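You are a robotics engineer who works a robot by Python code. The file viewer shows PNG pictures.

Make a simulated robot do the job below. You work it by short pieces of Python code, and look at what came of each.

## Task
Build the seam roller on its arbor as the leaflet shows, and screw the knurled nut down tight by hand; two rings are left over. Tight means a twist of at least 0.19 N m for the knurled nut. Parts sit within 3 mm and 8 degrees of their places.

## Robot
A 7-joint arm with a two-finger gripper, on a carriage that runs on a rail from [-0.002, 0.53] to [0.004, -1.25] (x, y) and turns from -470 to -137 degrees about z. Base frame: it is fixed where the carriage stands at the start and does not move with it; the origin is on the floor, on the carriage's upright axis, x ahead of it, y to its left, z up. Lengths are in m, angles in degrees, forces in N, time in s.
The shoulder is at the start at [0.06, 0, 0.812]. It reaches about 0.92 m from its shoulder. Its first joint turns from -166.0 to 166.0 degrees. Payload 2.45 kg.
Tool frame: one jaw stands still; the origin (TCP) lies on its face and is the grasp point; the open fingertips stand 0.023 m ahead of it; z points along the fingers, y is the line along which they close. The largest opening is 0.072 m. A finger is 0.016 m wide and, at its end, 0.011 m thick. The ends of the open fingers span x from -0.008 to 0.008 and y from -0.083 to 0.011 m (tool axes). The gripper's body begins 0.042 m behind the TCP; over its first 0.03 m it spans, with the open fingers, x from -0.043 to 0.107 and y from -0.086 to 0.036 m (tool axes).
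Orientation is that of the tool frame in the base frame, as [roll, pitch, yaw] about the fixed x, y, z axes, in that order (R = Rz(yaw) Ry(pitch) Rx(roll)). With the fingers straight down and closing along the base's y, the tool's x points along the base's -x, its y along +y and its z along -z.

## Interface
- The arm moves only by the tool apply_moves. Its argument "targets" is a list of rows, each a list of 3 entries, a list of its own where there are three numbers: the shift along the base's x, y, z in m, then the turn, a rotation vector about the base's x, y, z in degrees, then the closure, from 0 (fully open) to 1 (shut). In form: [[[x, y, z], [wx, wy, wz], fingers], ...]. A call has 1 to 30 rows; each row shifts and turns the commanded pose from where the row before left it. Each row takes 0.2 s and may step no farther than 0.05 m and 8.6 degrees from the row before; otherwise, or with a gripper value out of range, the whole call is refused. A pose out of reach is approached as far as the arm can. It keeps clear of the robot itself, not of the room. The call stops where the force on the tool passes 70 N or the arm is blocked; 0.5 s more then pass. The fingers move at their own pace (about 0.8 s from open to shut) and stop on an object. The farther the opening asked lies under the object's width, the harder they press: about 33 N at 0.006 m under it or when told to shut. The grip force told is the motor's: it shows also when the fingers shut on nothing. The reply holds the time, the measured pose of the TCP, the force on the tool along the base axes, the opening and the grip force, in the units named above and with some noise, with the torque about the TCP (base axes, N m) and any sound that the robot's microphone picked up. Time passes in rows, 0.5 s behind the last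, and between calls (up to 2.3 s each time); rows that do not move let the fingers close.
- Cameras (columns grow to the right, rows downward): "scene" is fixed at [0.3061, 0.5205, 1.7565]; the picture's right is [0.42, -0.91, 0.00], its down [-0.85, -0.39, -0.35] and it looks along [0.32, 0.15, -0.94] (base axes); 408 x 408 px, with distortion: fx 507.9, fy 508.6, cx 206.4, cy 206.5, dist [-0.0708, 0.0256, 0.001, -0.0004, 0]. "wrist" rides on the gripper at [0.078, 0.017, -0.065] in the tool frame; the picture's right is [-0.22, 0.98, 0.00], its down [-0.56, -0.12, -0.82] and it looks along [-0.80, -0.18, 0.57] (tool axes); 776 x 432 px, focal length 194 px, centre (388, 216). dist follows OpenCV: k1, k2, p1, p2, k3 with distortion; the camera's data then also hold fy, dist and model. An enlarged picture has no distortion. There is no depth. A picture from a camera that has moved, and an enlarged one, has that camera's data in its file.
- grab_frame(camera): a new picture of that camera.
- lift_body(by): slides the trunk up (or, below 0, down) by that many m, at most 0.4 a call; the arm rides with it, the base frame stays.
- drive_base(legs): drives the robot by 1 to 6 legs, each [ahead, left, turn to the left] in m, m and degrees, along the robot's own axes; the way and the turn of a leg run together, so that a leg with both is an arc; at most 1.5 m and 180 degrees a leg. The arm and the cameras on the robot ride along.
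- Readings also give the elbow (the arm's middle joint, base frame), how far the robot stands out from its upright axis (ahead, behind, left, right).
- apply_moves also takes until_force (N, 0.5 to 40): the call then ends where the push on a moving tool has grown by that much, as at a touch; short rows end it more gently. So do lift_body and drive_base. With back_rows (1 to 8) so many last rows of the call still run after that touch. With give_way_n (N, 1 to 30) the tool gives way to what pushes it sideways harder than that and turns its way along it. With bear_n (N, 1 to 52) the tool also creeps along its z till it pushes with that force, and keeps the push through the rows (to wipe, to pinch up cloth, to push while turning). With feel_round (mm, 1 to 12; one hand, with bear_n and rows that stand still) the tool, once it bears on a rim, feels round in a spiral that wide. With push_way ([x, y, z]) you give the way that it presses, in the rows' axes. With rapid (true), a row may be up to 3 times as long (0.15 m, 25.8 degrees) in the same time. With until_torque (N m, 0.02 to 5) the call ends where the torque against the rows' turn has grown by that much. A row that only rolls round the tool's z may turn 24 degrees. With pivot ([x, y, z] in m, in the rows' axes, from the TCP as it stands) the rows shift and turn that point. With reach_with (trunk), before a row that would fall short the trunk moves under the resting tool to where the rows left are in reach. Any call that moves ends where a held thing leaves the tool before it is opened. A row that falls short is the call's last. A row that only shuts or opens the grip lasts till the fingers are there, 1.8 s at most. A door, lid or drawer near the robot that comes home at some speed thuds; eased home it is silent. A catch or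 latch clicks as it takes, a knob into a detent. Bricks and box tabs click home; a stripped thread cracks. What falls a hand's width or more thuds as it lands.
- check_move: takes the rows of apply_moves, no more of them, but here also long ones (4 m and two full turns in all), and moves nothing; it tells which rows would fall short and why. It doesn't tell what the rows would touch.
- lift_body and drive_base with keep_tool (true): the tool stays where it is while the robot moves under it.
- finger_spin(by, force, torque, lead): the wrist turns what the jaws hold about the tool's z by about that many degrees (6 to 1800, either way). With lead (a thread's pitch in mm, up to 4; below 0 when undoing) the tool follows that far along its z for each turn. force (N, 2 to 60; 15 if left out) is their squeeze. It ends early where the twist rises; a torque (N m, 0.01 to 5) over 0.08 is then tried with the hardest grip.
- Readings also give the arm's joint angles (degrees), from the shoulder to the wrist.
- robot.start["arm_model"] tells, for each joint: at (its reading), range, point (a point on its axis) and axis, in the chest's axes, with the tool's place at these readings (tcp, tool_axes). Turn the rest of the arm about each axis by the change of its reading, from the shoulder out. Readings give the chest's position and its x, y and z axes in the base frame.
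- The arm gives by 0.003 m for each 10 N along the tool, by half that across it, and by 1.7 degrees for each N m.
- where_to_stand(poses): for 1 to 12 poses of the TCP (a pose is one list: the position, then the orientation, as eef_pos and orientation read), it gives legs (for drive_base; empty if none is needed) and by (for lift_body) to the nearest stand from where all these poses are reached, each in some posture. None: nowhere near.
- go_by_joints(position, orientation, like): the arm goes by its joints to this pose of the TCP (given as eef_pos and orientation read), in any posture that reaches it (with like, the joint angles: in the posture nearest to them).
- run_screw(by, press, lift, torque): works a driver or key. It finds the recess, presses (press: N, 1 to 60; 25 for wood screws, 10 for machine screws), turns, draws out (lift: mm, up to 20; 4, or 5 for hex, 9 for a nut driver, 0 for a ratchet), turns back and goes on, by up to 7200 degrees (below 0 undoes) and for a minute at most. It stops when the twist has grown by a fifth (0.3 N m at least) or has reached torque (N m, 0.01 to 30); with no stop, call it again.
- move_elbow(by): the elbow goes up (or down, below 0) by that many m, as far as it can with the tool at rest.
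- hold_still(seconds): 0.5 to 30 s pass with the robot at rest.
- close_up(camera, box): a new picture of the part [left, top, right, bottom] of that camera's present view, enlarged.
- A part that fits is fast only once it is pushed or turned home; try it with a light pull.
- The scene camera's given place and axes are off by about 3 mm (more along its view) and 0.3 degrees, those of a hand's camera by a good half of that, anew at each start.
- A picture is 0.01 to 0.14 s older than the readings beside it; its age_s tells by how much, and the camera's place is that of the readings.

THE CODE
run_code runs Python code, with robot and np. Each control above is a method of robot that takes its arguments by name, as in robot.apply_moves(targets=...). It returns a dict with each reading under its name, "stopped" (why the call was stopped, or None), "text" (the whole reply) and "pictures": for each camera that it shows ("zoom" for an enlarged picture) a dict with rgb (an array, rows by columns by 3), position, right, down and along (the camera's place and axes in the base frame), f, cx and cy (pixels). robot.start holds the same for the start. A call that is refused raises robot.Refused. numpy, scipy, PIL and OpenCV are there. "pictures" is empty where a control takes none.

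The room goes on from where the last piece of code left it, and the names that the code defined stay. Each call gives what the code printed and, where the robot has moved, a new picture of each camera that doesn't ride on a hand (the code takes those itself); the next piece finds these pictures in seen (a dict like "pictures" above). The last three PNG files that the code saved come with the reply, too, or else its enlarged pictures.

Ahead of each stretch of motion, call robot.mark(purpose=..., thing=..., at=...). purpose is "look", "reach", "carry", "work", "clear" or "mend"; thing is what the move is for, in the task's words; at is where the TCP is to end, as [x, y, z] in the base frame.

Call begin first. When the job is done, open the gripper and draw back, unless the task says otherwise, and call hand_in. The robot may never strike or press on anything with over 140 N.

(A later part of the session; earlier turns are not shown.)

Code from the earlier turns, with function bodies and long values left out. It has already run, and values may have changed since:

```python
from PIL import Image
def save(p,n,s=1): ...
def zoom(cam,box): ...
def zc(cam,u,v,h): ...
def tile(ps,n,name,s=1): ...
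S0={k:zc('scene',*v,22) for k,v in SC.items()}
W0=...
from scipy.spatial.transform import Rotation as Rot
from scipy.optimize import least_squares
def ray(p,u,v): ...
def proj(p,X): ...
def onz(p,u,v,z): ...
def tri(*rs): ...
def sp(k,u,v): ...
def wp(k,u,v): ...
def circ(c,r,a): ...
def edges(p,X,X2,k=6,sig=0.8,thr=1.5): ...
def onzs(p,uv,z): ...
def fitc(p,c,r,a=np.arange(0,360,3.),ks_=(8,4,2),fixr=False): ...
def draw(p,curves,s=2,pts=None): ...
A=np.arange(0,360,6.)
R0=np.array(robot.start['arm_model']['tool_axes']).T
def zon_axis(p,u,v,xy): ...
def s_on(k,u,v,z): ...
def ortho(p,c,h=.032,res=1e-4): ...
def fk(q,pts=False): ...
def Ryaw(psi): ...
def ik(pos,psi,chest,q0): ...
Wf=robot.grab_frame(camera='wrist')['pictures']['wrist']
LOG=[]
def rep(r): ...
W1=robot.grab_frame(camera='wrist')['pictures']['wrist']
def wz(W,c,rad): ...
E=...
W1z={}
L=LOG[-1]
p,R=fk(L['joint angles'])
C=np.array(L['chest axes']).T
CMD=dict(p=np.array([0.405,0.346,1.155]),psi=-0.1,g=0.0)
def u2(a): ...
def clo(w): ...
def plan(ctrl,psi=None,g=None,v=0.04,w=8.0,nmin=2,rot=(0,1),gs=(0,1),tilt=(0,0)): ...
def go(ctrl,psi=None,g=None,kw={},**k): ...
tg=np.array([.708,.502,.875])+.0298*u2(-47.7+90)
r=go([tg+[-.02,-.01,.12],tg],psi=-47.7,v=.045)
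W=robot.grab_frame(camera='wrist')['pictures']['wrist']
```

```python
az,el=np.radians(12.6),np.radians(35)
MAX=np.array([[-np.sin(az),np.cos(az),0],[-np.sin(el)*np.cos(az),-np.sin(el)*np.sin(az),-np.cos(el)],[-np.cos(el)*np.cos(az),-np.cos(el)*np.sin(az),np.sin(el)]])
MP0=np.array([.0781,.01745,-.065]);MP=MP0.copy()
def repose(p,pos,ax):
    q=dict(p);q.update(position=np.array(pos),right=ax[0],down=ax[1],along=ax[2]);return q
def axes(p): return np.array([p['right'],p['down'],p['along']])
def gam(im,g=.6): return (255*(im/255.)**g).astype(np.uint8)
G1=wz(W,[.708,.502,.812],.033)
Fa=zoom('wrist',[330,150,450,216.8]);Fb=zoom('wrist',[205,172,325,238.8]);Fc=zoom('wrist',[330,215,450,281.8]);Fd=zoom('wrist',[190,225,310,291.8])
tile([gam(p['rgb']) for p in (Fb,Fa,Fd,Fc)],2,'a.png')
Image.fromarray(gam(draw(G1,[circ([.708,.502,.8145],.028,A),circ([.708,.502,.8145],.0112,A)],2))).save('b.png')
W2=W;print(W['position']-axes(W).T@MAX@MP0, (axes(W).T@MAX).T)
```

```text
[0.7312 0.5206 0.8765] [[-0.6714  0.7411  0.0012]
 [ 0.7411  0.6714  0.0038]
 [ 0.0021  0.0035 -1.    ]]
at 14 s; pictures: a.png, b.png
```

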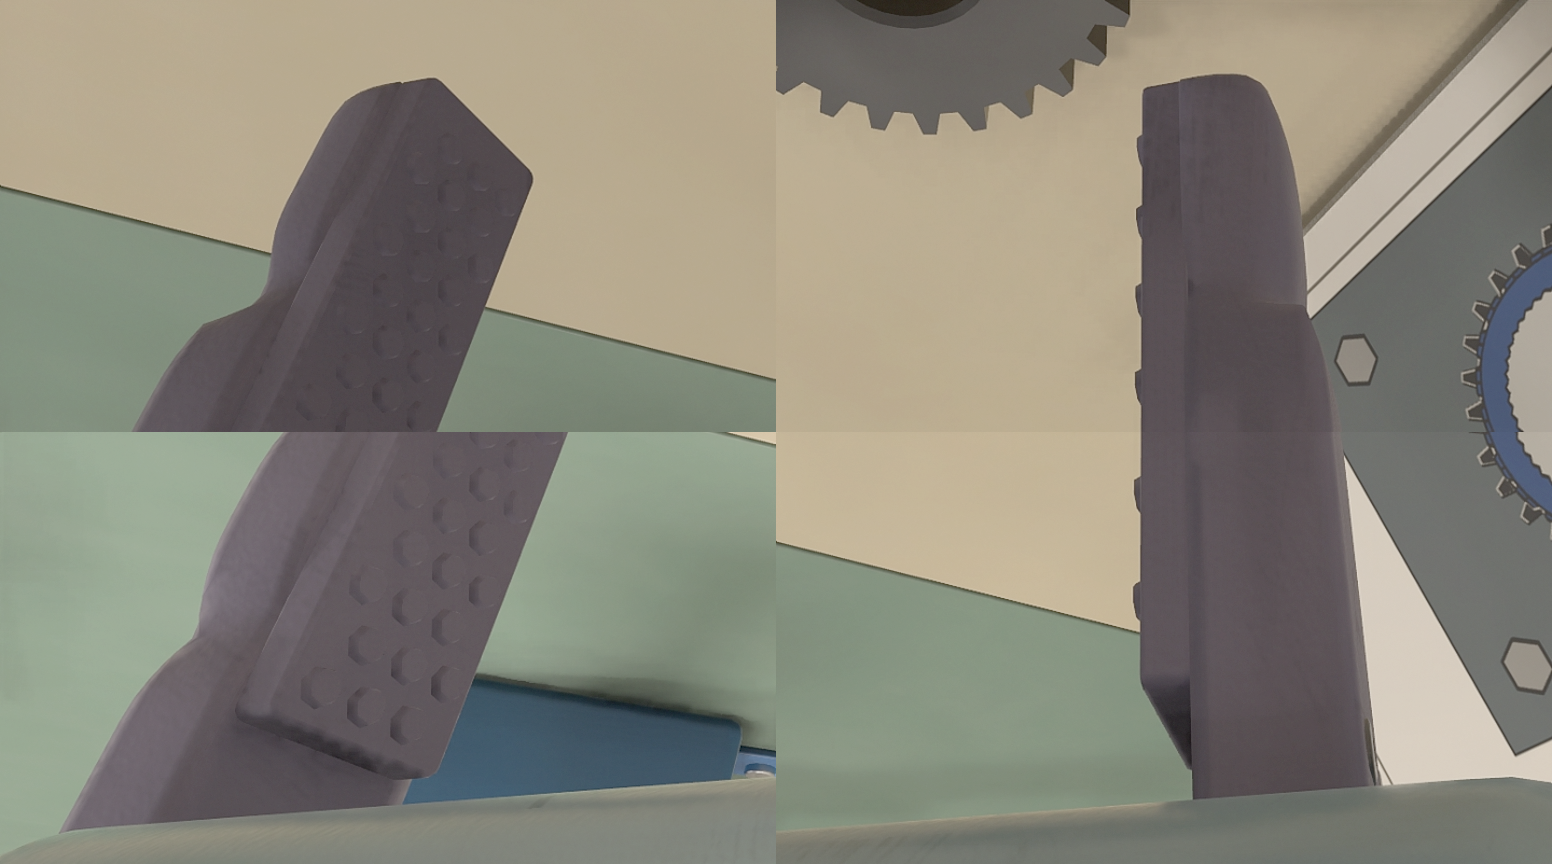

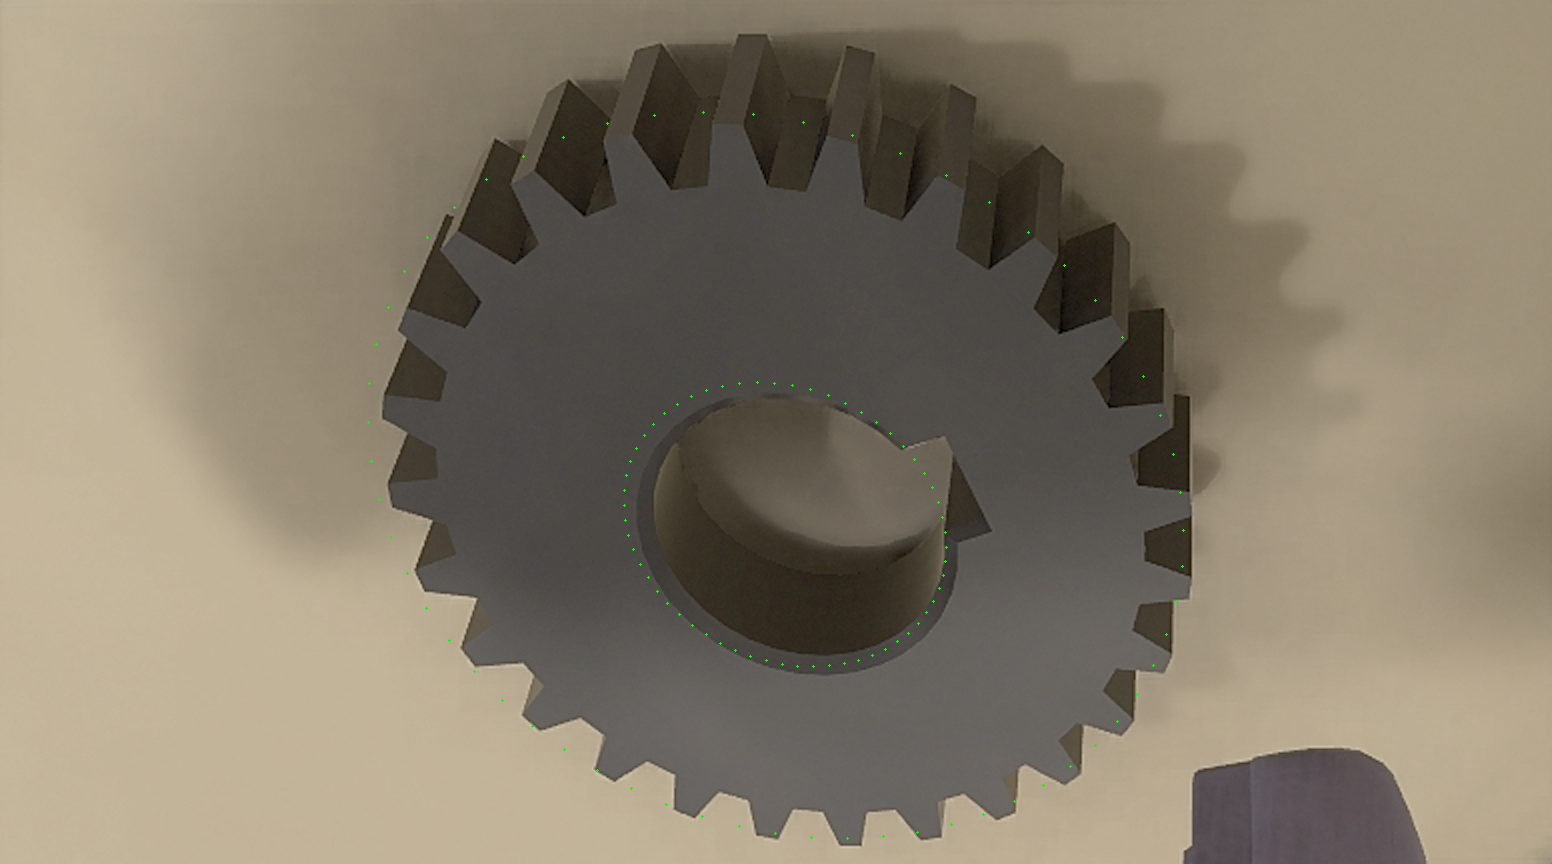

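```python
def seg(a,b,n,m=.25):
    a=np.array(a,float);b=np.array(b,float);t=np.linspace(m,1-m,n)[:,None];X=a+(b-a)*t;return X,X+(b-a)*.01
def arc(c,r,a): a=np.asarray(a,float);return circ(c,r,a),circ(c,r,a+.5)
def cat(l): return np.vstack([x[0] for x in l]),np.vstack([x[1] for x in l])
def gear_m(Rt=.028,Rr=.0245,at=1.7,ar=4.2):
    l=[]
    for i in range(26):
        a=i*360/26;P=[Rr*u2(a-ar),Rt*u2(a-at),Rt*u2(a+at),Rr*u2(a+ar),Rr*u2(a+360/26-ar)]
        l+=[seg(P[j],P[j+1],2,.35) for j in range(4)]
    return cat(l)
def key_m(w=.0038,ro=.0132): return cat([seg([.0105,w,0],[ro,w,0],4),seg([ro,w,0],[ro,-w,0],8,.15),seg([.0105,-w,0],[ro,-w,0],4)])
def xf(x,X): return X@(Rot.from_rotvec([x[4],x[5],0],degrees=True)*Rot.from_euler('z',x[3],degrees=True)).as_matrix().T+x[:3]
def fitm(ps,mf,x0,sig,ks_=(10,6,3,2),fs=.5,verbose=True):
    # x = position, yaw, two tilts, then shape values
    if isinstance(ps,dict): ps=[ps]
    x0=np.array(x0,float);sig=np.array(sig,float);x=x0.copy()
    for k in ks_:
        X,X2=mf(*x[6:]);ob=[]
        for p in ps:
            uv,i=edges(p,xf(x,X),xf(x,X2),k)
            if len(i)==0: continue
            t=proj(p,xf(x,X2[i]))-proj(p,xf(x,X[i]));t/=np.linalg.norm(t,axis=1)[:,None];ob.append((p,uv,i,np.c_[t[:,1],-t[:,0]]))
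        def res(y):
            xx=x0+y*sig;Y=xf(xx,mf(*xx[6:])[0]);return np.concatenate([((proj(p,Y[i])-uv)*n).sum(1) for p,uv,i,n in ob])
        c=max(fs,k/4)
        def f(y):
            r=res(y);return np.r_[np.sign(r)*c*np.sqrt(np.log1p((r/c)**2))/.7,y]
        s=least_squares(f,(x-x0)/sig,method='lm');x=x0+s.x*sig
    r=res(s.x);ok=abs(r)<1.2
    if verbose: print('fit',x[:3].round(5).tolist(),x[3:6].round(2),x[6:].round(5).tolist(),'rms',round(r[ok].std(),2),ok.sum(),'/',len(X))
    return x
gm=lambda Rt,Rr,at,ar,rc,w,ro:cat([gear_m(Rt,Rr,at,ar),arc([0,0,0],rc,np.arange(25,336,5)),key_m(w,ro)])
xs=fitm(S0['black'],gm,[.7079,.5028,.8135,49.3,0,0,.028,.0245,1.7,4.2,.0112,.0038,.0132],[.003,.003,1e-6,3,.01,.01,1e-3,1e-3,1,1,3e-4,3e-4,3e-4],ks_=(5,3,2,2))
xg=fitm(G1,gm,[.709,.502,.8145,49.3,0,0,.028,.0245,1.7,4.2,.0112,.0038,.0132],[.003,.003,.003,3,1,1,1e-7,1e-3,1,1,3e-4,3e-4,3e-4],ks_=(6,4,3,2))
Image.fromarray(gam(draw(G1,[xf(xg,gm(*xg[6:])[0]),xf(xg,gear_m(*xg[6:10])[0]-[0,0,.012])],2))).save('b.png')
def ft(x):
    mp=MP0+x[:3]*1e-3;h=x[3]*1e-3;i=x[4]*1e-3
    r=np.r_[proj(repose(Fb,mp,MAX),[h,-.072-i,.023])[0]-[434,76],proj(repose(Fb,mp,MAX),[-h,-.072-i,.023])[0]-[535,177],proj(repose(Fa,mp,MAX),[h,i,.023])[0]-[367,87]]
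    return np.r_[r/1.5,x[:3]/1.5,(x[3]-7.8)/.5,(x[4]-.3)/.2]
s=least_squares(ft,[0,0,0,8,.3]);print(s.x,s.fun,np.sqrt(np.diag(np.linalg.inv(s.jac.T@s.jac))))
```

```text
fit [0.70807, 0.50319, 0.8135] [49.6  0.   0. ] [0.02807, 0.02456, 1.84958, 4.20977, 0.0112, 0.0039, 0.01329] rms 0.17 255 / 287
fit [0.70894, 0.50188, 0.81475] [49.57 -0.02 -0.01] [0.028, 0.0245, 1.86769, 4.19825, 0.01119, 0.00388, 0.01325] rms 0.14 263 / 287
[-1.2316 -0.7453  2.6933  7.6787  0.4813] [ 0.1672  0.2305  0.2255 -0.0963 -0.3577 -0.2088 -0.821  -0.4968  1.7955 -0.2427  0.9066] [0.4132 0.2962 0.461  0.1085 0.1818]
at 14 s; pictures: b.png
```

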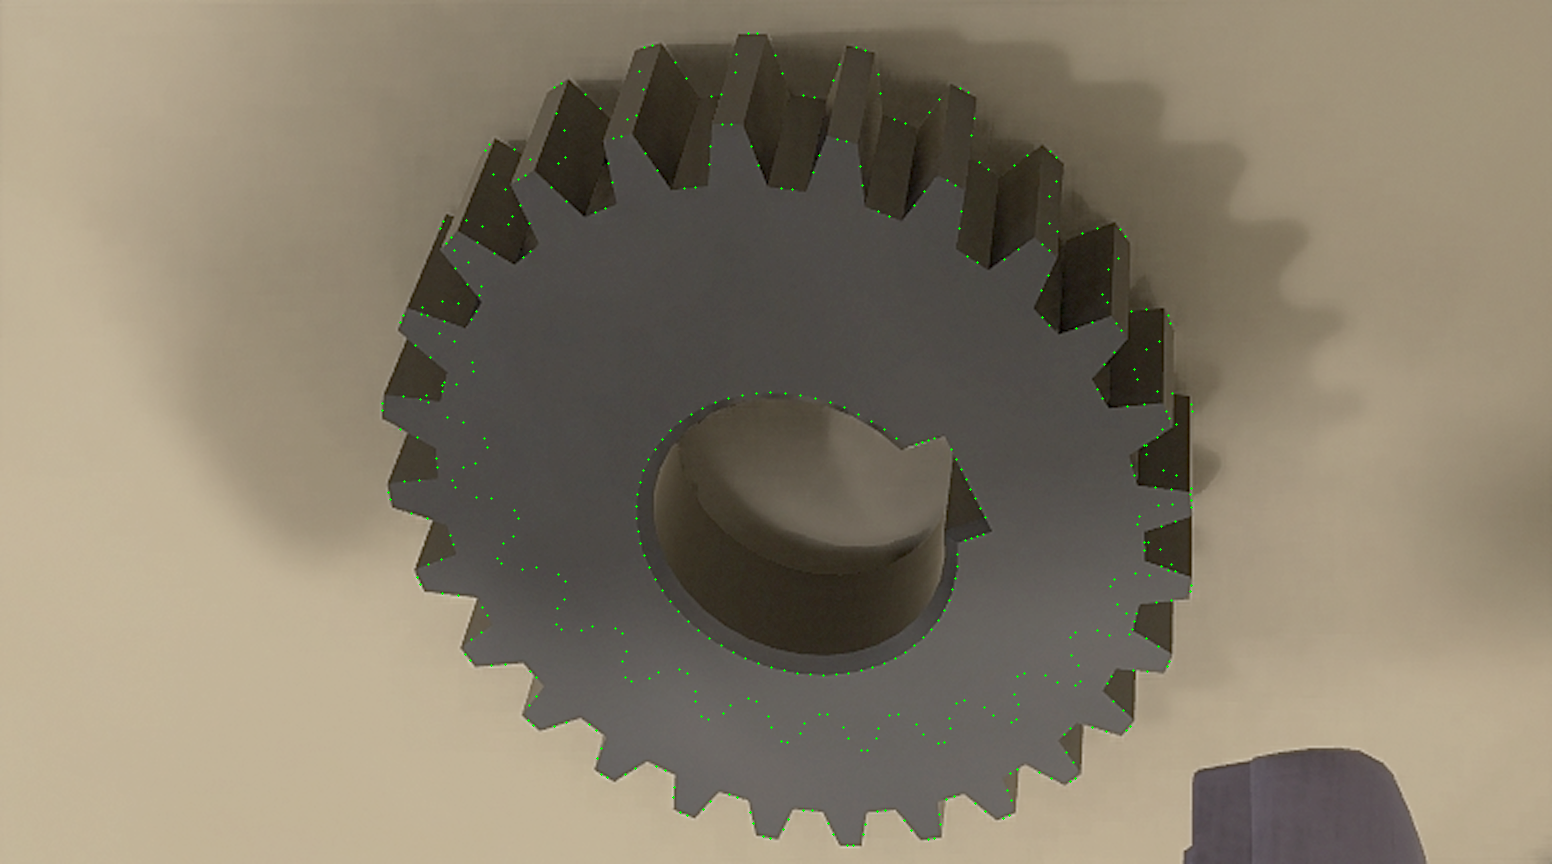

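```python
MP=MP0+np.array([-1.2,-.75,2.7])*1e-3
def tool(W):
    R=axes(W).T@MAX;return np.array(W['position'])-R@MP,R
T,R=tool(W);print('gear in tool',R.T@(xg[:3]-T))
d=xg[:3]-(T+R@np.array([0,-.0295,.016]));print(d)
tg=CMD['p']+d
robot.mark(purpose='reach',thing='black gear ring',at=tg.tolist())
r=go([tg],g=clo(.066),v=.015)
W=robot.grab_frame(camera='wrist')['pictures']['wrist']
GM=cat([gear_m(.028,.0245,1.87,4.2),arc([0,0,0],.0112,np.arange(25,336,5)),key_m(.00388,.01325)])
G2=wz(W,xg[:3],.036)
x=fitm(G2,lambda:GM,xg[:6],[.003,.003,.003,3,1,1],ks_=(20,12,8,4,3,2));T,R=tool(W);print('gear in tool',R.T@(x[:3]-T))
Image.fromarray(gam(draw(G2,[xf(x,GM[0])],2))).save('b.png')
```

```text
gear in tool [-0.0002 -0.0301  0.0644]
[-0.0002 -0.0004 -0.0484]
None | t 15.6 pos [0.7304, 0.5229, 0.827] ori [179.9, -0.2, 132.3] F [0.2, 0.8, -0.6] M [0.01, -0.03, 0.0] open 0.0669 0.1 q [-9.8, 54.3, -23.8, 47.2, -10.2, 97.8, 10.0]
   > joints allow a turn about the tool's z of: [220.0, -200.0]
fit [0.70876, 0.50276, 0.81584] [49.67  0.02 -0.04] [] rms 0.19 266 / 287
gear in tool [-0.001  -0.0304  0.0148]
at 16 s; pictures: scene, b.png
```

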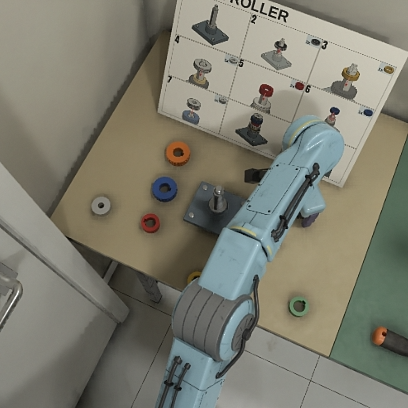

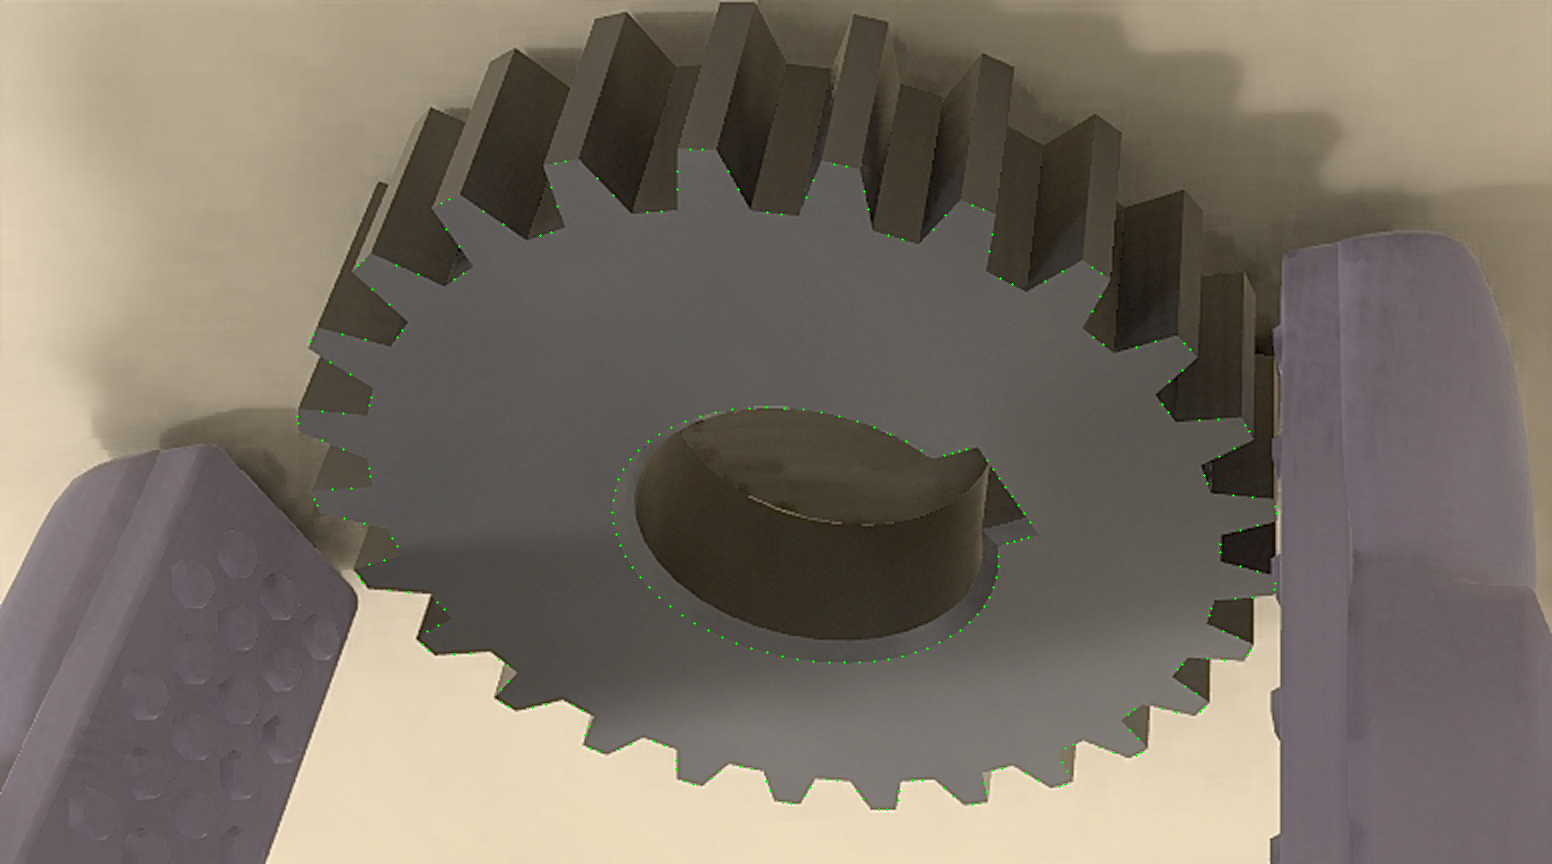

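```python
def grip(w):
    CMD['g']=clo(w);return rep(robot.apply_moves(targets=[[[0,0,0],[0,0,0],CMD['g']]]))
def look():
    global W,T,R
    W=robot.grab_frame(camera='wrist')['pictures']['wrist'];T,R=tool(W);return W
def psi_of(R): return np.degrees(np.arctan2(-R[0,1],R[1,1]))
r=grip(.048);look()
c=T+R@np.array([-.001,-.028,.0148]);G3=wz(W,c,.036)
x=fitm(G3,lambda:GM,np.r_[c,49.6,0,0],[.003,.003,.003,3,1,1],ks_=(20,12,8,4,3,2));held=R.T@(x[:3]-T);print('gear in tool',held,x[3]-psi_of(R))
Image.fromarray(gam(draw(G3,[xf(x,GM[0])],2))).save('b.png')
```

```text
None | t 16.6 pos [0.7306, 0.5206, 0.8264] ori [180.0, -0.2, 132.3] F [-0.5, -0.3, 0.7] M [0.02, 0.03, 0.02] open 0.0551 32.6 q [-9.6, 54.4, -23.8, 47.0, -10.3, 98.0, 9.9]
   > mean force: [-0.18, -0.19, 0.08]
   > joints allow a turn about the tool's z of: [220.0, -200.0]
fit [0.71002, 0.50304, 0.81488] [49.37 -0.05  0.06] [] rms 0.26 259 / 287
gear in tool [-0.0002 -0.0282  0.0151] 97.05044835947533
at 17 s; pictures: scene, b.png
```

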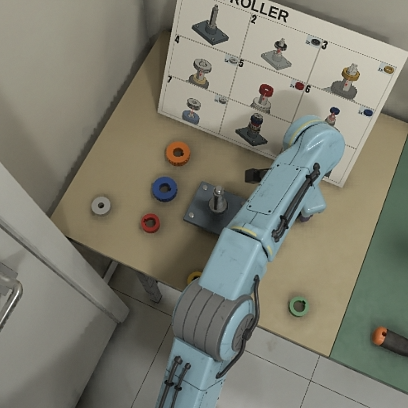

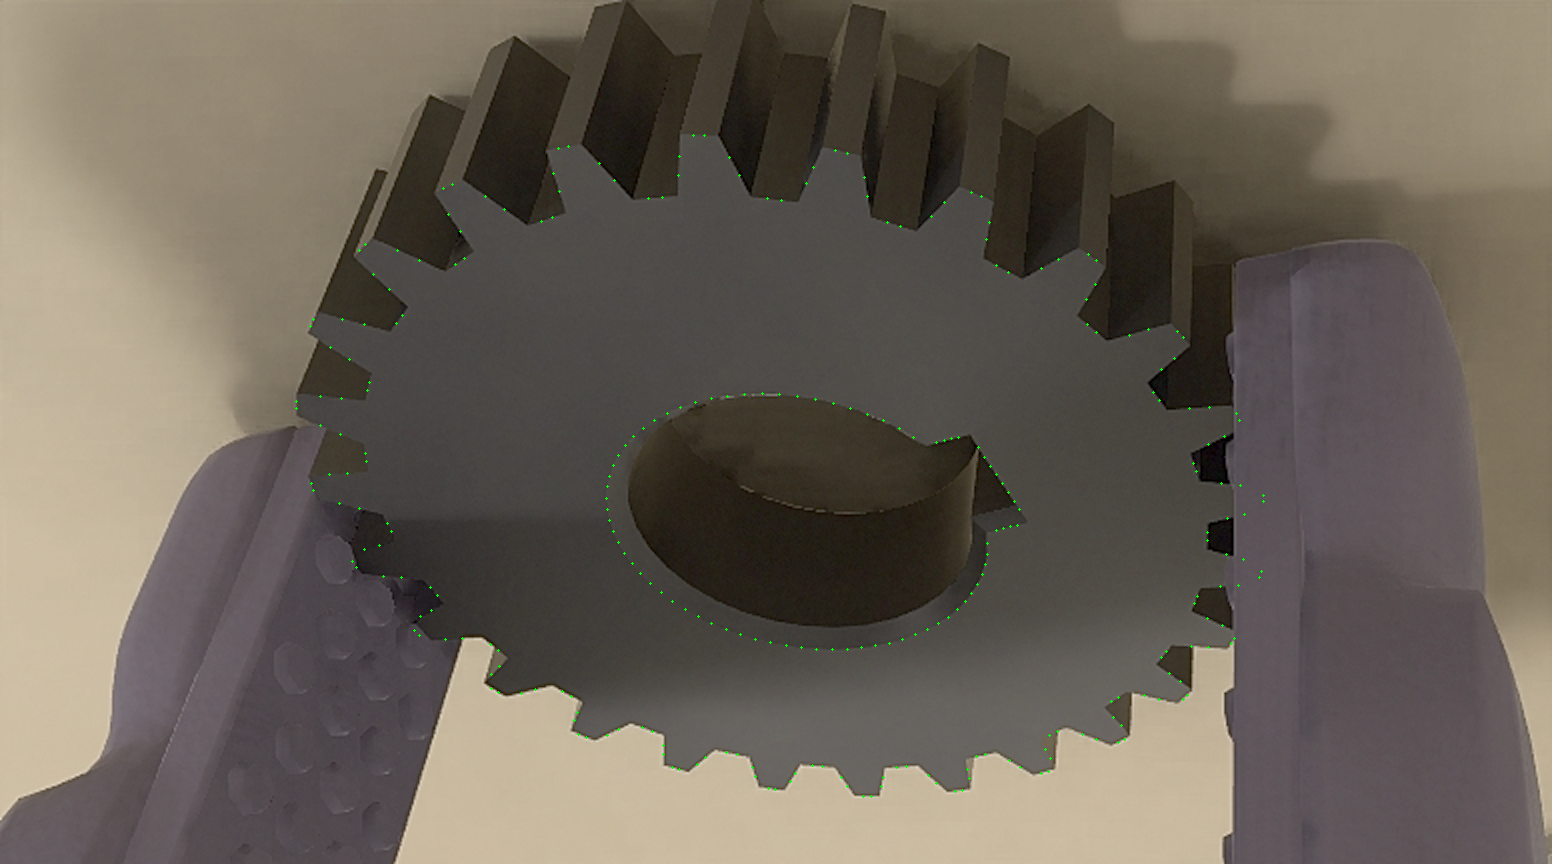

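```python
AX=np.array([.629,.644,0])
psi=180-97.05
tg=AX+[0,0,.985]-Ryaw(psi)@held;print(tg)
robot.mark(purpose='carry',thing='black gear ring',at=[tg[0],tg[1],.886])
r=go([CMD['p']+[0,0,.11],[.65,.59,1.005],tg],psi=psi,rot=(.1,1),w=8.4)
look();save(W,'a.png',2)
c=T+R@held;G3=wz(W,c,.036)
x=fitm(G3,lambda:GM,np.r_[c,180,0,0],[.003,.003,.003,3,1,1],ks_=(12,8,4,3,2));held=R.T@(x[:3]-T);print('gear in tool',held,x[3]-psi_of(R))
A1=wz(W,AX+[0,0,.865],.05);save(A1,'b.png',2)
```

```text
[0.601  0.6472 1.0001]
stopped in row 11: the held thing left the tool; the commanded pose is now the measured one | t 19.1 pos [0.7085, 0.5414, 0.9483] ori [-179.9, 0.0, -179.3] F [-0.4, 0.1, 0.2] M [0.03, -0.01, -0.01] open 0.0483 0.0 q [-7.1, 50.6, -16.1, 31.1, -30.2, 123.1, -44.8]
   > joints allow a turn about the tool's z of: [260.0, -130.0]
   > heard: thud
   > stopped in row 11: the held thing left the tool; the commanded pose is now the measured one
STOPPED
fit [0.70897, 0.51297, 0.93416] [178.86  -0.63  -0.92] [] rms 0.57 35 / 287
gear in tool [-0.0012 -0.0294  0.0169] 178.08965398550333
Traceback (most recent call last):
  File "code16", line 10, in <module>
    A1=wz(W,AX+[0,0,.865],.05);save(A1,'b.png',2)
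                               ~~~~^^^^^^^^^^^^^^
  File "code1", line 6, in save
    im=Image.fromarray(p['rgb'])
                       ~^^^^^^^
TypeError: 'NoneType' object is not subscriptable
at 19 s; pictures: scene, a.png
```

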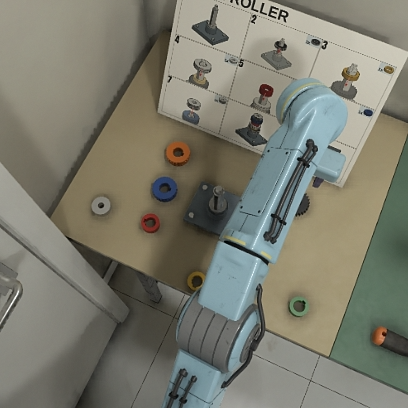

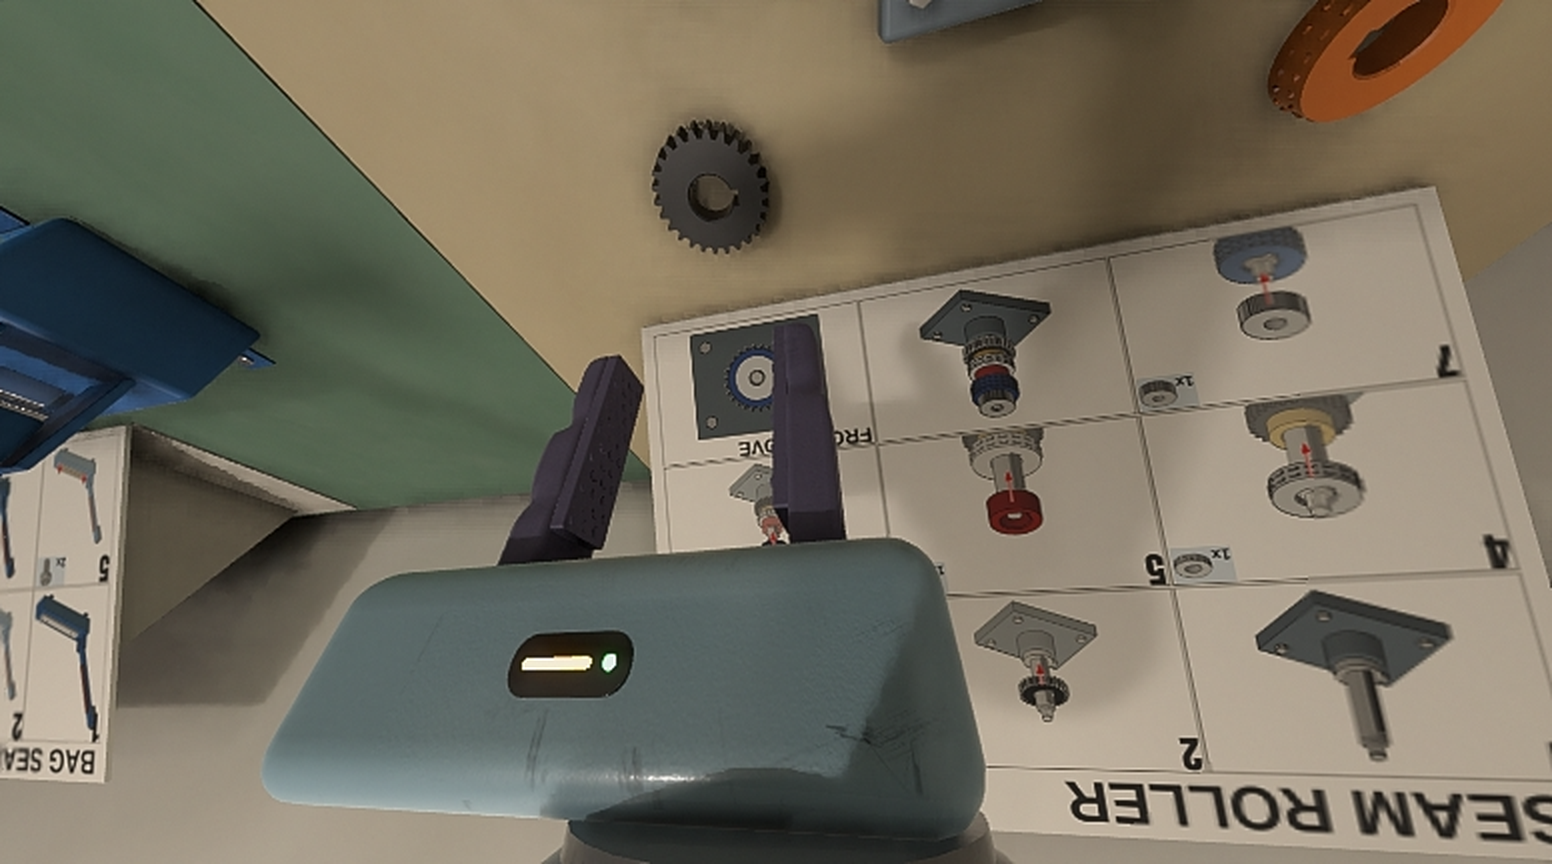

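```python
CMD['psi']=0.7
c=onz(W,713/2,197/2,.815);G4=wz(W,c,.034);print(c)
kd=onz(W,737/2,191/2,.815)-c;a0=np.degrees(np.arctan2(kd[1],kd[0]));print(a0)
x=fitm(G4,lambda:GM,np.r_[c,a0,0,0],[.003,.003,.002,5,.5,.5],ks_=(12,8,6,4,3,2,2));print('gear in tool',R.T@(x[:3]-T),x[3]-psi_of(R),T,psi_of(R))
Image.fromarray(gam(draw(G4,[xf(x,GM[0])],2))).save('b.png')
save(zoom('scene',[70,110,330,330]),'a.png',2)
print(r['text'])
```

```text
[0.7094 0.5105 0.815 ]
90.95102484612352
fit [0.71047, 0.5092, 0.81182] [93.63  0.98 -0.36] [] rms 0.62 81 / 287
gear in tool [-0.0027 -0.0331  0.1392] 92.86180042988038 [0.7073 0.5424 0.951 ] 0.7713736838204733
time_s: 19.1
eef_pos: [0.7085, 0.5414, 0.9483]
orientation: [-179.9, 0.0, -179.3]
force: [-0.4, 0.1, 0.2]
moment: [0.03, -0.01, -0.01]
opening: 0.0483
finger_force: 0.0
joint angles: [-7.1, 50.6, -16.1, 31.1, -30.2, 123.1, -44.8]
elbow: [0.3944, 0.5387, 1.0383]
joints allow a turn about the tool's z of: [260.0, -130.0]
trunk travel left (down, up): [-0.295, 0.295]
robot x, y, heading: [0.0013, 0.5087, -0.0]
stands out: [0.774, 0.228, 0.266, 1.971]
chest position: [-0.0014, 0.5098, 0.8128]
chest axes: [[1.0, -0.0031, -0.0001], [0.0031, 1.0, 0.0], [0.0001, 0.0, 1.0]]
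heard: thud
stopped in row 11: the held thing left the tool; the commanded pose is now the measured one
at 19 s; pictures: b.png, a.png
```

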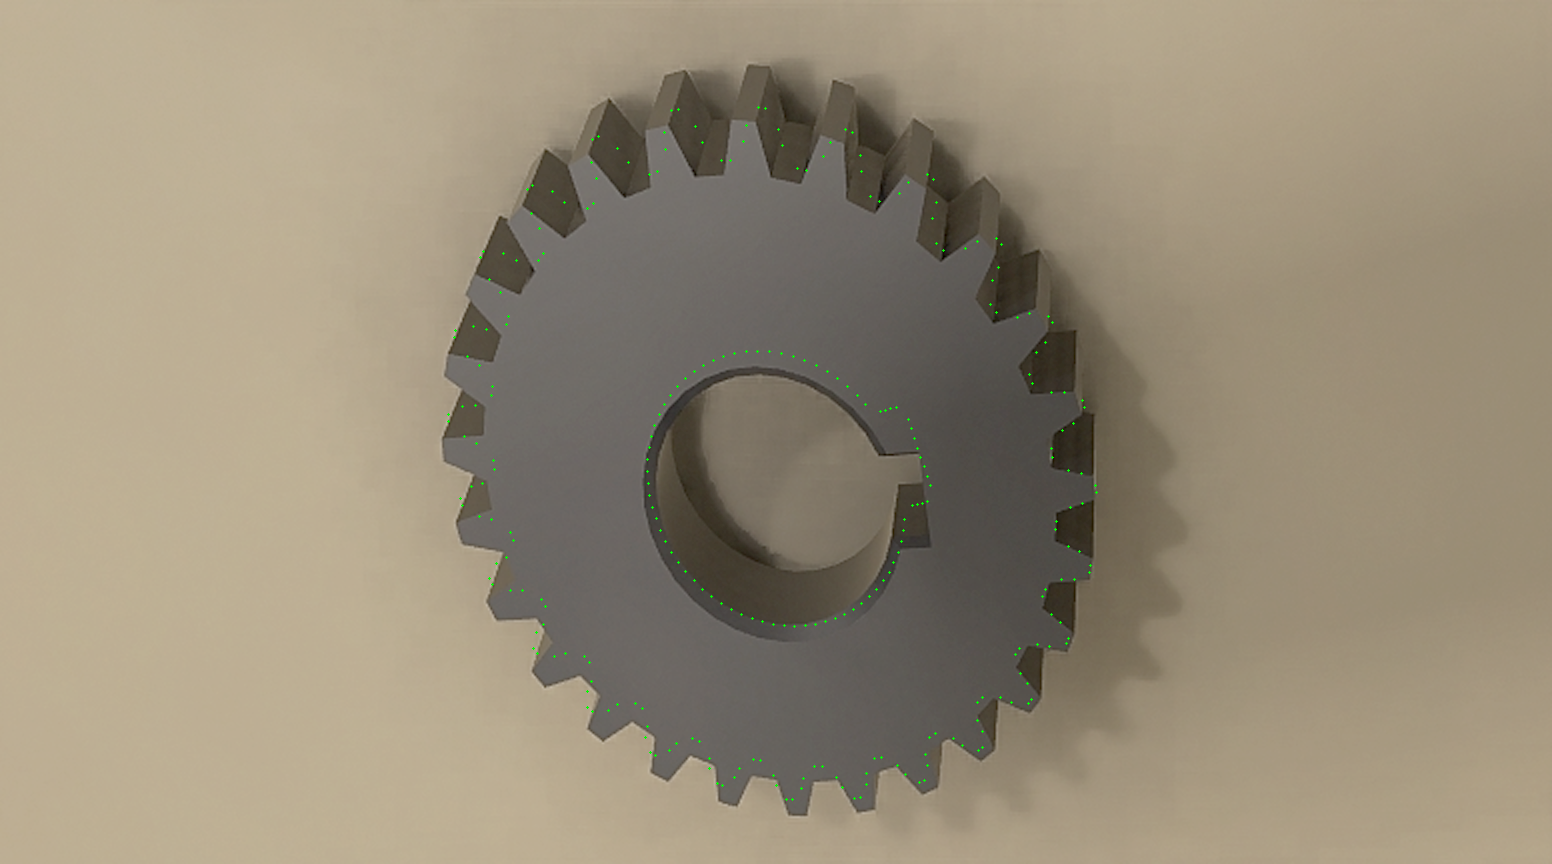

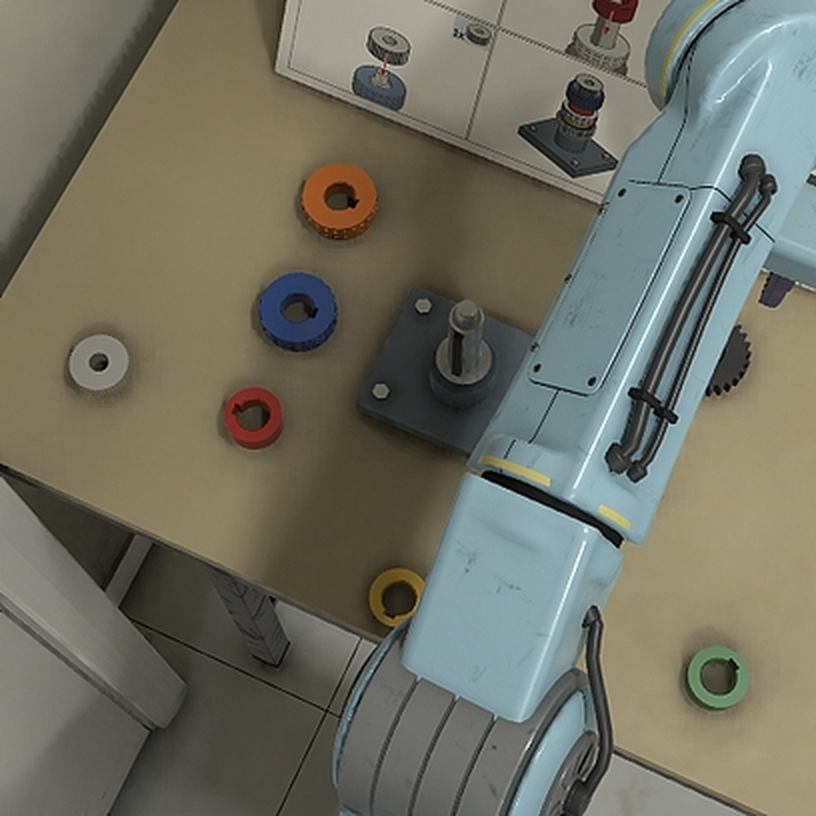

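```python
c=onz(G4,773/2,504/2,.815);kd=onz(G4,925/2,500/2,.815)-c;a0=np.degrees(np.arctan2(kd[1],kd[0]));print(c,a0)
x=fitm(G4,lambda:GM,np.r_[c,a0,0,0],[.003,.003,.002,5,.5,.5],ks_=(6,4,3,2,2));print('gear in tool',R.T@(x[:3]-T),x[3]-psi_of(R))
Image.fromarray(gam(draw(G4,[xf(x,GM[0])],1.5))).save('b.png');xg=x
```

```text
[0.7098 0.5094 0.815 ] 79.60179100035144
fit [0.71056, 0.50914, 0.81447] [82.03 -0.03  0.01] [] rms 0.17 267 / 287
gear in tool [-0.0028 -0.0331  0.1366] 81.25664476071763
at 19 s; pictures: b.png
```

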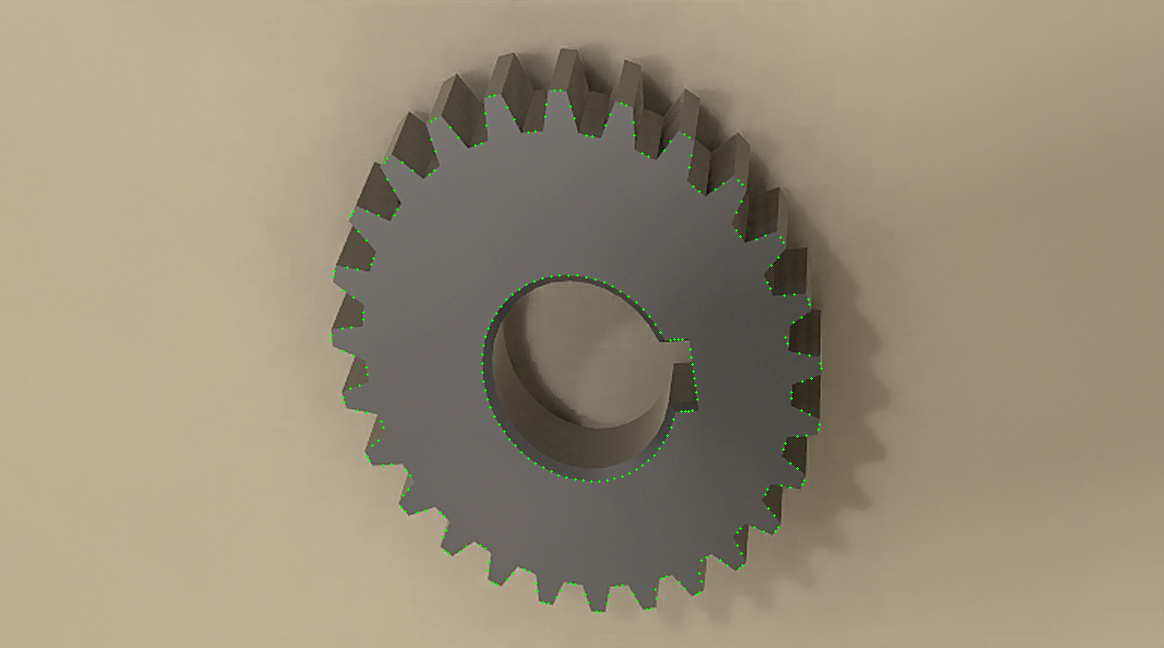

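```python
def aim(c,psi,h):
    # commanded TCP and yaw that bring the tool point h onto c (c, psi as seen in this picture)
    return CMD['p']+(np.array(c)-Ryaw(psi)@np.array(h))-T, CMD['psi']+psi-psi_of(R)
tg,psi=aim(xg[:3],82.03-124.6,[0,-.0298,.012])
robot.mark(purpose='mend',thing='black gear ring',at=tg.tolist())
r=go([tg+[0,0,.07],tg+[0,0,.02]],psi=psi,g=clo(.067),gs=(0,.6),v=.03)
look();G2=wz(W,xg[:3],.036)
x=fitm(G2,lambda:GM,xg[:6],[.003,.003,.003,1,.5,.5],ks_=(20,12,8,4,3,2));print('gear in tool',R.T@(x[:3]-T),x[3]-psi_of(R))
Image.fromarray(gam(draw(G2,[xf(x,GM[0])],1.5))).save('b.png')
```

```text
None | t 20.8 pos [0.7312, 0.5297, 0.8443] ori [-179.9, -0.2, 137.4] F [-0.6, 0.3, -0.2] M [0.01, 0.0, 0.01] open 0.0664 0.1 q [-9.2, 54.2, -21.8, 43.6, -14.1, 102.1, 4.9]
   > joints allow a turn about the tool's z of: [220.0, -190.0]
fit [0.71028, 0.50772, 0.81581] [81.91 -0.07  0.  ] [] rms 0.18 258 / 287
gear in tool [ 0.0003 -0.0295  0.0328] 124.47410441518355
at 21 s; pictures: scene, b.png
```

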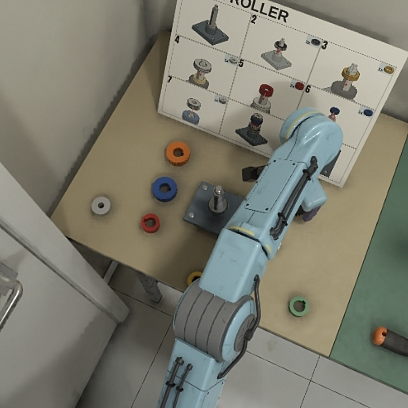

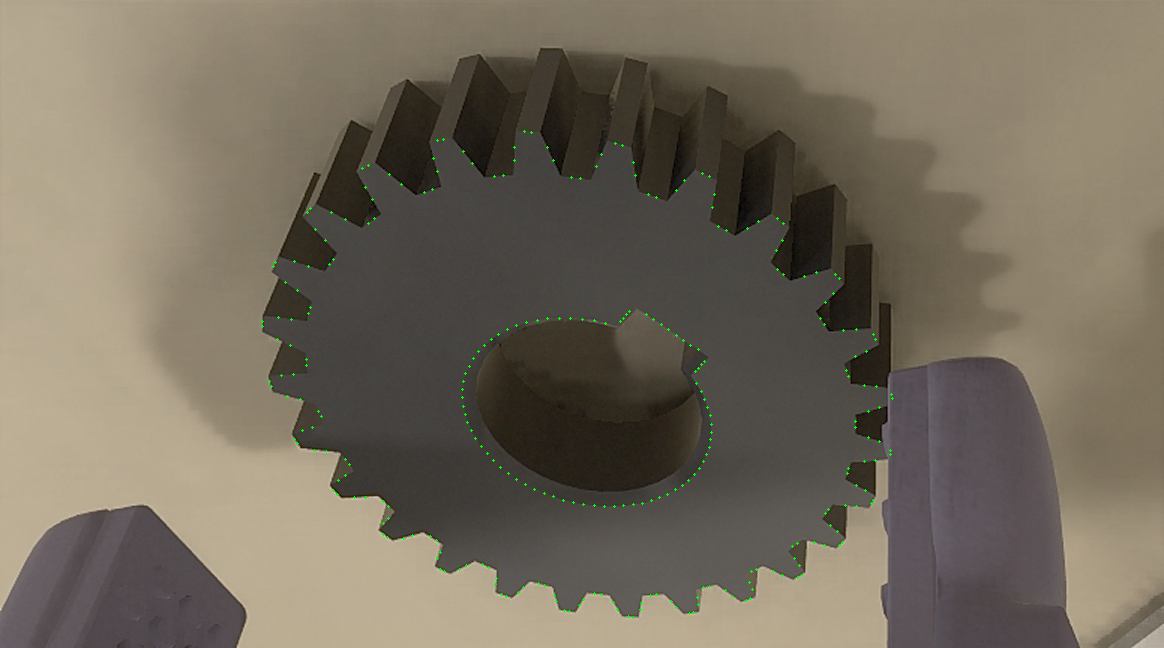

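```python
r=go([CMD['p']+[0,0,-.0205]],v=.005,kw=dict(until_force=4))
look();G2=wz(W,xg[:3],.036)
x=fitm(G2,lambda:GM,xg[:6],[.003,.003,.003,1,.5,.5],ks_=(20,12,8,4,3,2));h=R.T@(x[:3]-T);print('gear in tool',h,x[3]-psi_of(R))
if not r['stopped']:
    r=grip(0);look()
    c=T+R@np.array([h[0],-.0282,h[2]]);G3=wz(W,c,.036)
    x=fitm(G3,lambda:GM,np.r_[c,82,0,0],[.003,.003,.003,3,1,1],ks_=(12,8,4,3,2));held=R.T@(x[:3]-T);print('gear in tool',held,x[3]-psi_of(R))
    Image.fromarray(gam(draw(G3,[xf(x,GM[0])],2))).save('b.png')
```

```text
None | t 22.3 pos [0.7313, 0.5292, 0.823] ori [-179.9, -0.2, 137.6] F [0.2, 0.3, -0.4] M [0.01, -0.01, 0.01] open 0.0664 0.1 q [-9.5, 54.4, -21.4, 47.0, -12.1, 97.5, 6.4]
   > joints allow a turn about the tool's z of: [220.0, -190.0]
fit [0.71053, 0.50838, 0.81315] [81.95 -0.07  0.03] [] rms 0.21 264 / 287
gear in tool [ 0.0003 -0.0295  0.0127] 124.3873404359959
None | t 23.4 pos [0.7318, 0.5296, 0.8231] ori [-180.0, -0.3, 137.3] F [0.6, -0.4, 0.2] M [0.0, 0.03, 0.04] open 0.0542 32.8 q [-9.5, 54.4, -21.4, 46.8, -12.1, 97.6, 6.7]
   > mean force: [0.07, -0.37, 0.52]
   > joints allow a turn about the tool's z of: [220.0, -190.0]
fit [0.71159, 0.51013, 0.81572] [81.33 -0.06  0.01] [] rms 0.24 257 / 287
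gear in tool [ 0.0001 -0.028   0.0122] 123.98212763435674
at 23 s; pictures: scene, b.png
```

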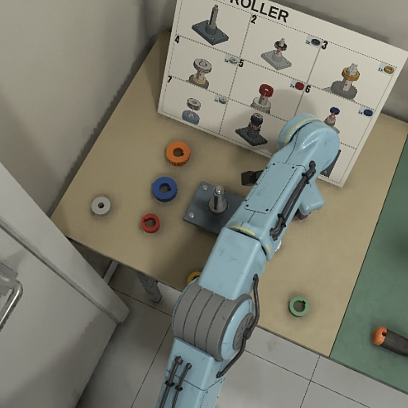

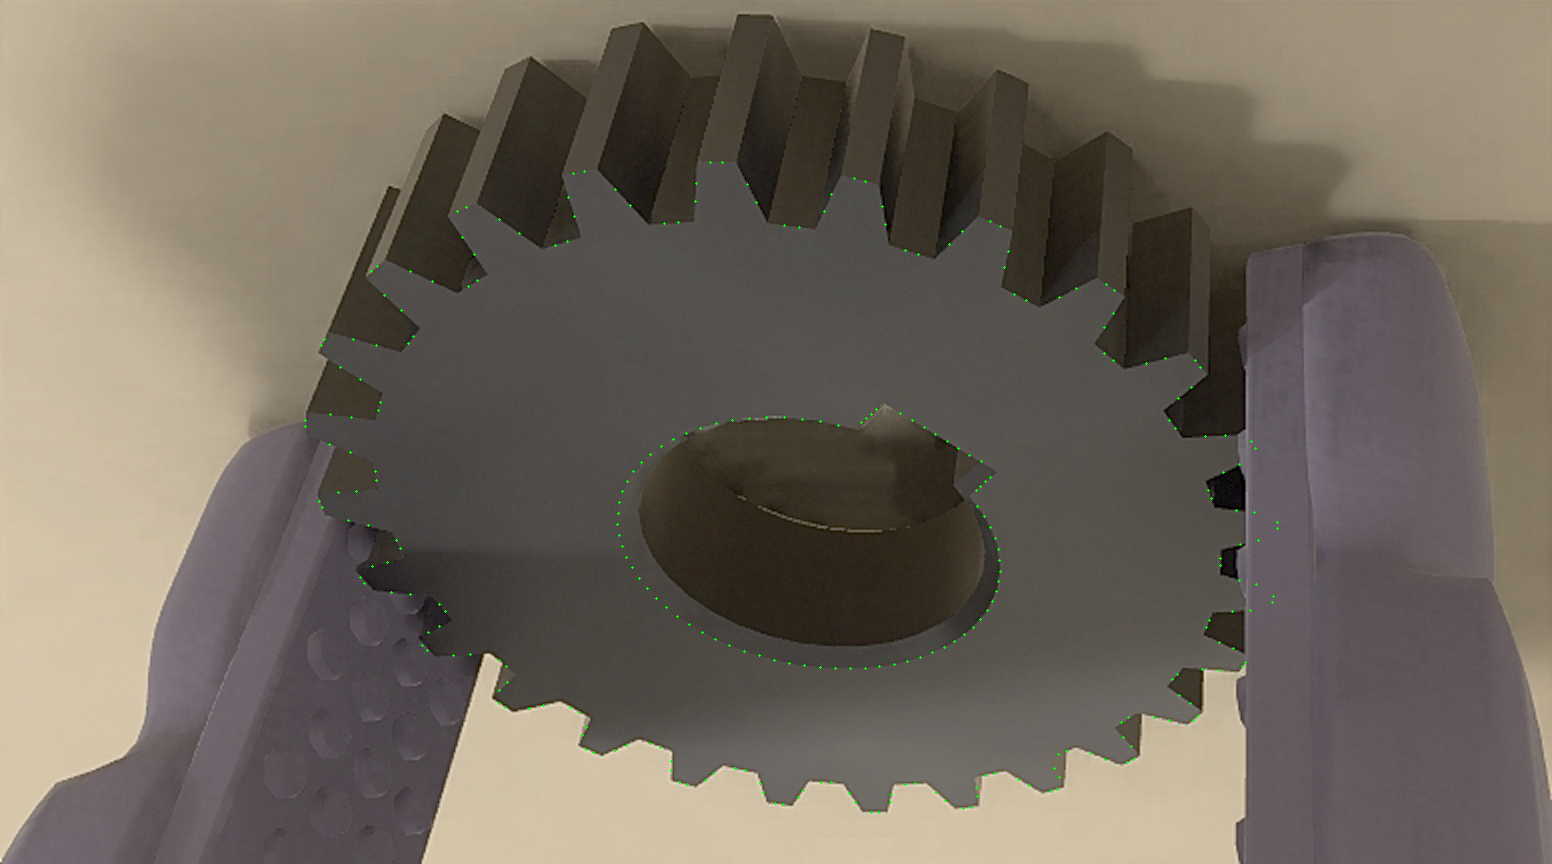

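```python
def inhand(M,h,ka,rad=.036,ks_=(12,8,4,3,2),name='b.png'):
    c=T+R@np.array(h);p=wz(W,c,rad)
    x=fitm(p,lambda:M,np.r_[c,psi_of(R)+ka,0,0],[.003,.003,.003,3,2,2],ks_=ks_)
    h=R.T@(x[:3]-T);ka=(x[3]-psi_of(R))%360;print('in tool',h,'key',round(ka,2))
    if name: Image.fromarray(gam(draw(p,[xf(x,M[0])],1.5))).save(name)
    return h,ka,x
psi=180-124;tg=AX+[0,0,.985]-Ryaw(psi)@held
robot.mark(purpose='carry',thing='black gear ring',at=[tg[0],tg[1],.886])
r=go([CMD['p']+[0,0,.03]],v=.011);look()
held,ka,x=inhand(GM,held,124)
```

```text
None | t 24.5 pos [0.7303, 0.5301, 0.8539] ori [179.9, -0.3, 137.3] F [-0.3, -0.4, -1.3] M [0.03, -0.04, -0.02] open 0.0542 32.6 q [-8.9, 54.1, -21.7, 42.1, -15.0, 104.1, 4.4]
   > joints allow a turn about the tool's z of: [220.0, -190.0]
fit [0.71144, 0.51043, 0.84606] [81.24 -0.03 -0.06] [] rms 0.26 256 / 287
in tool [ 0.     -0.028   0.0122] key 123.98
at 25 s; pictures: scene, b.png
```

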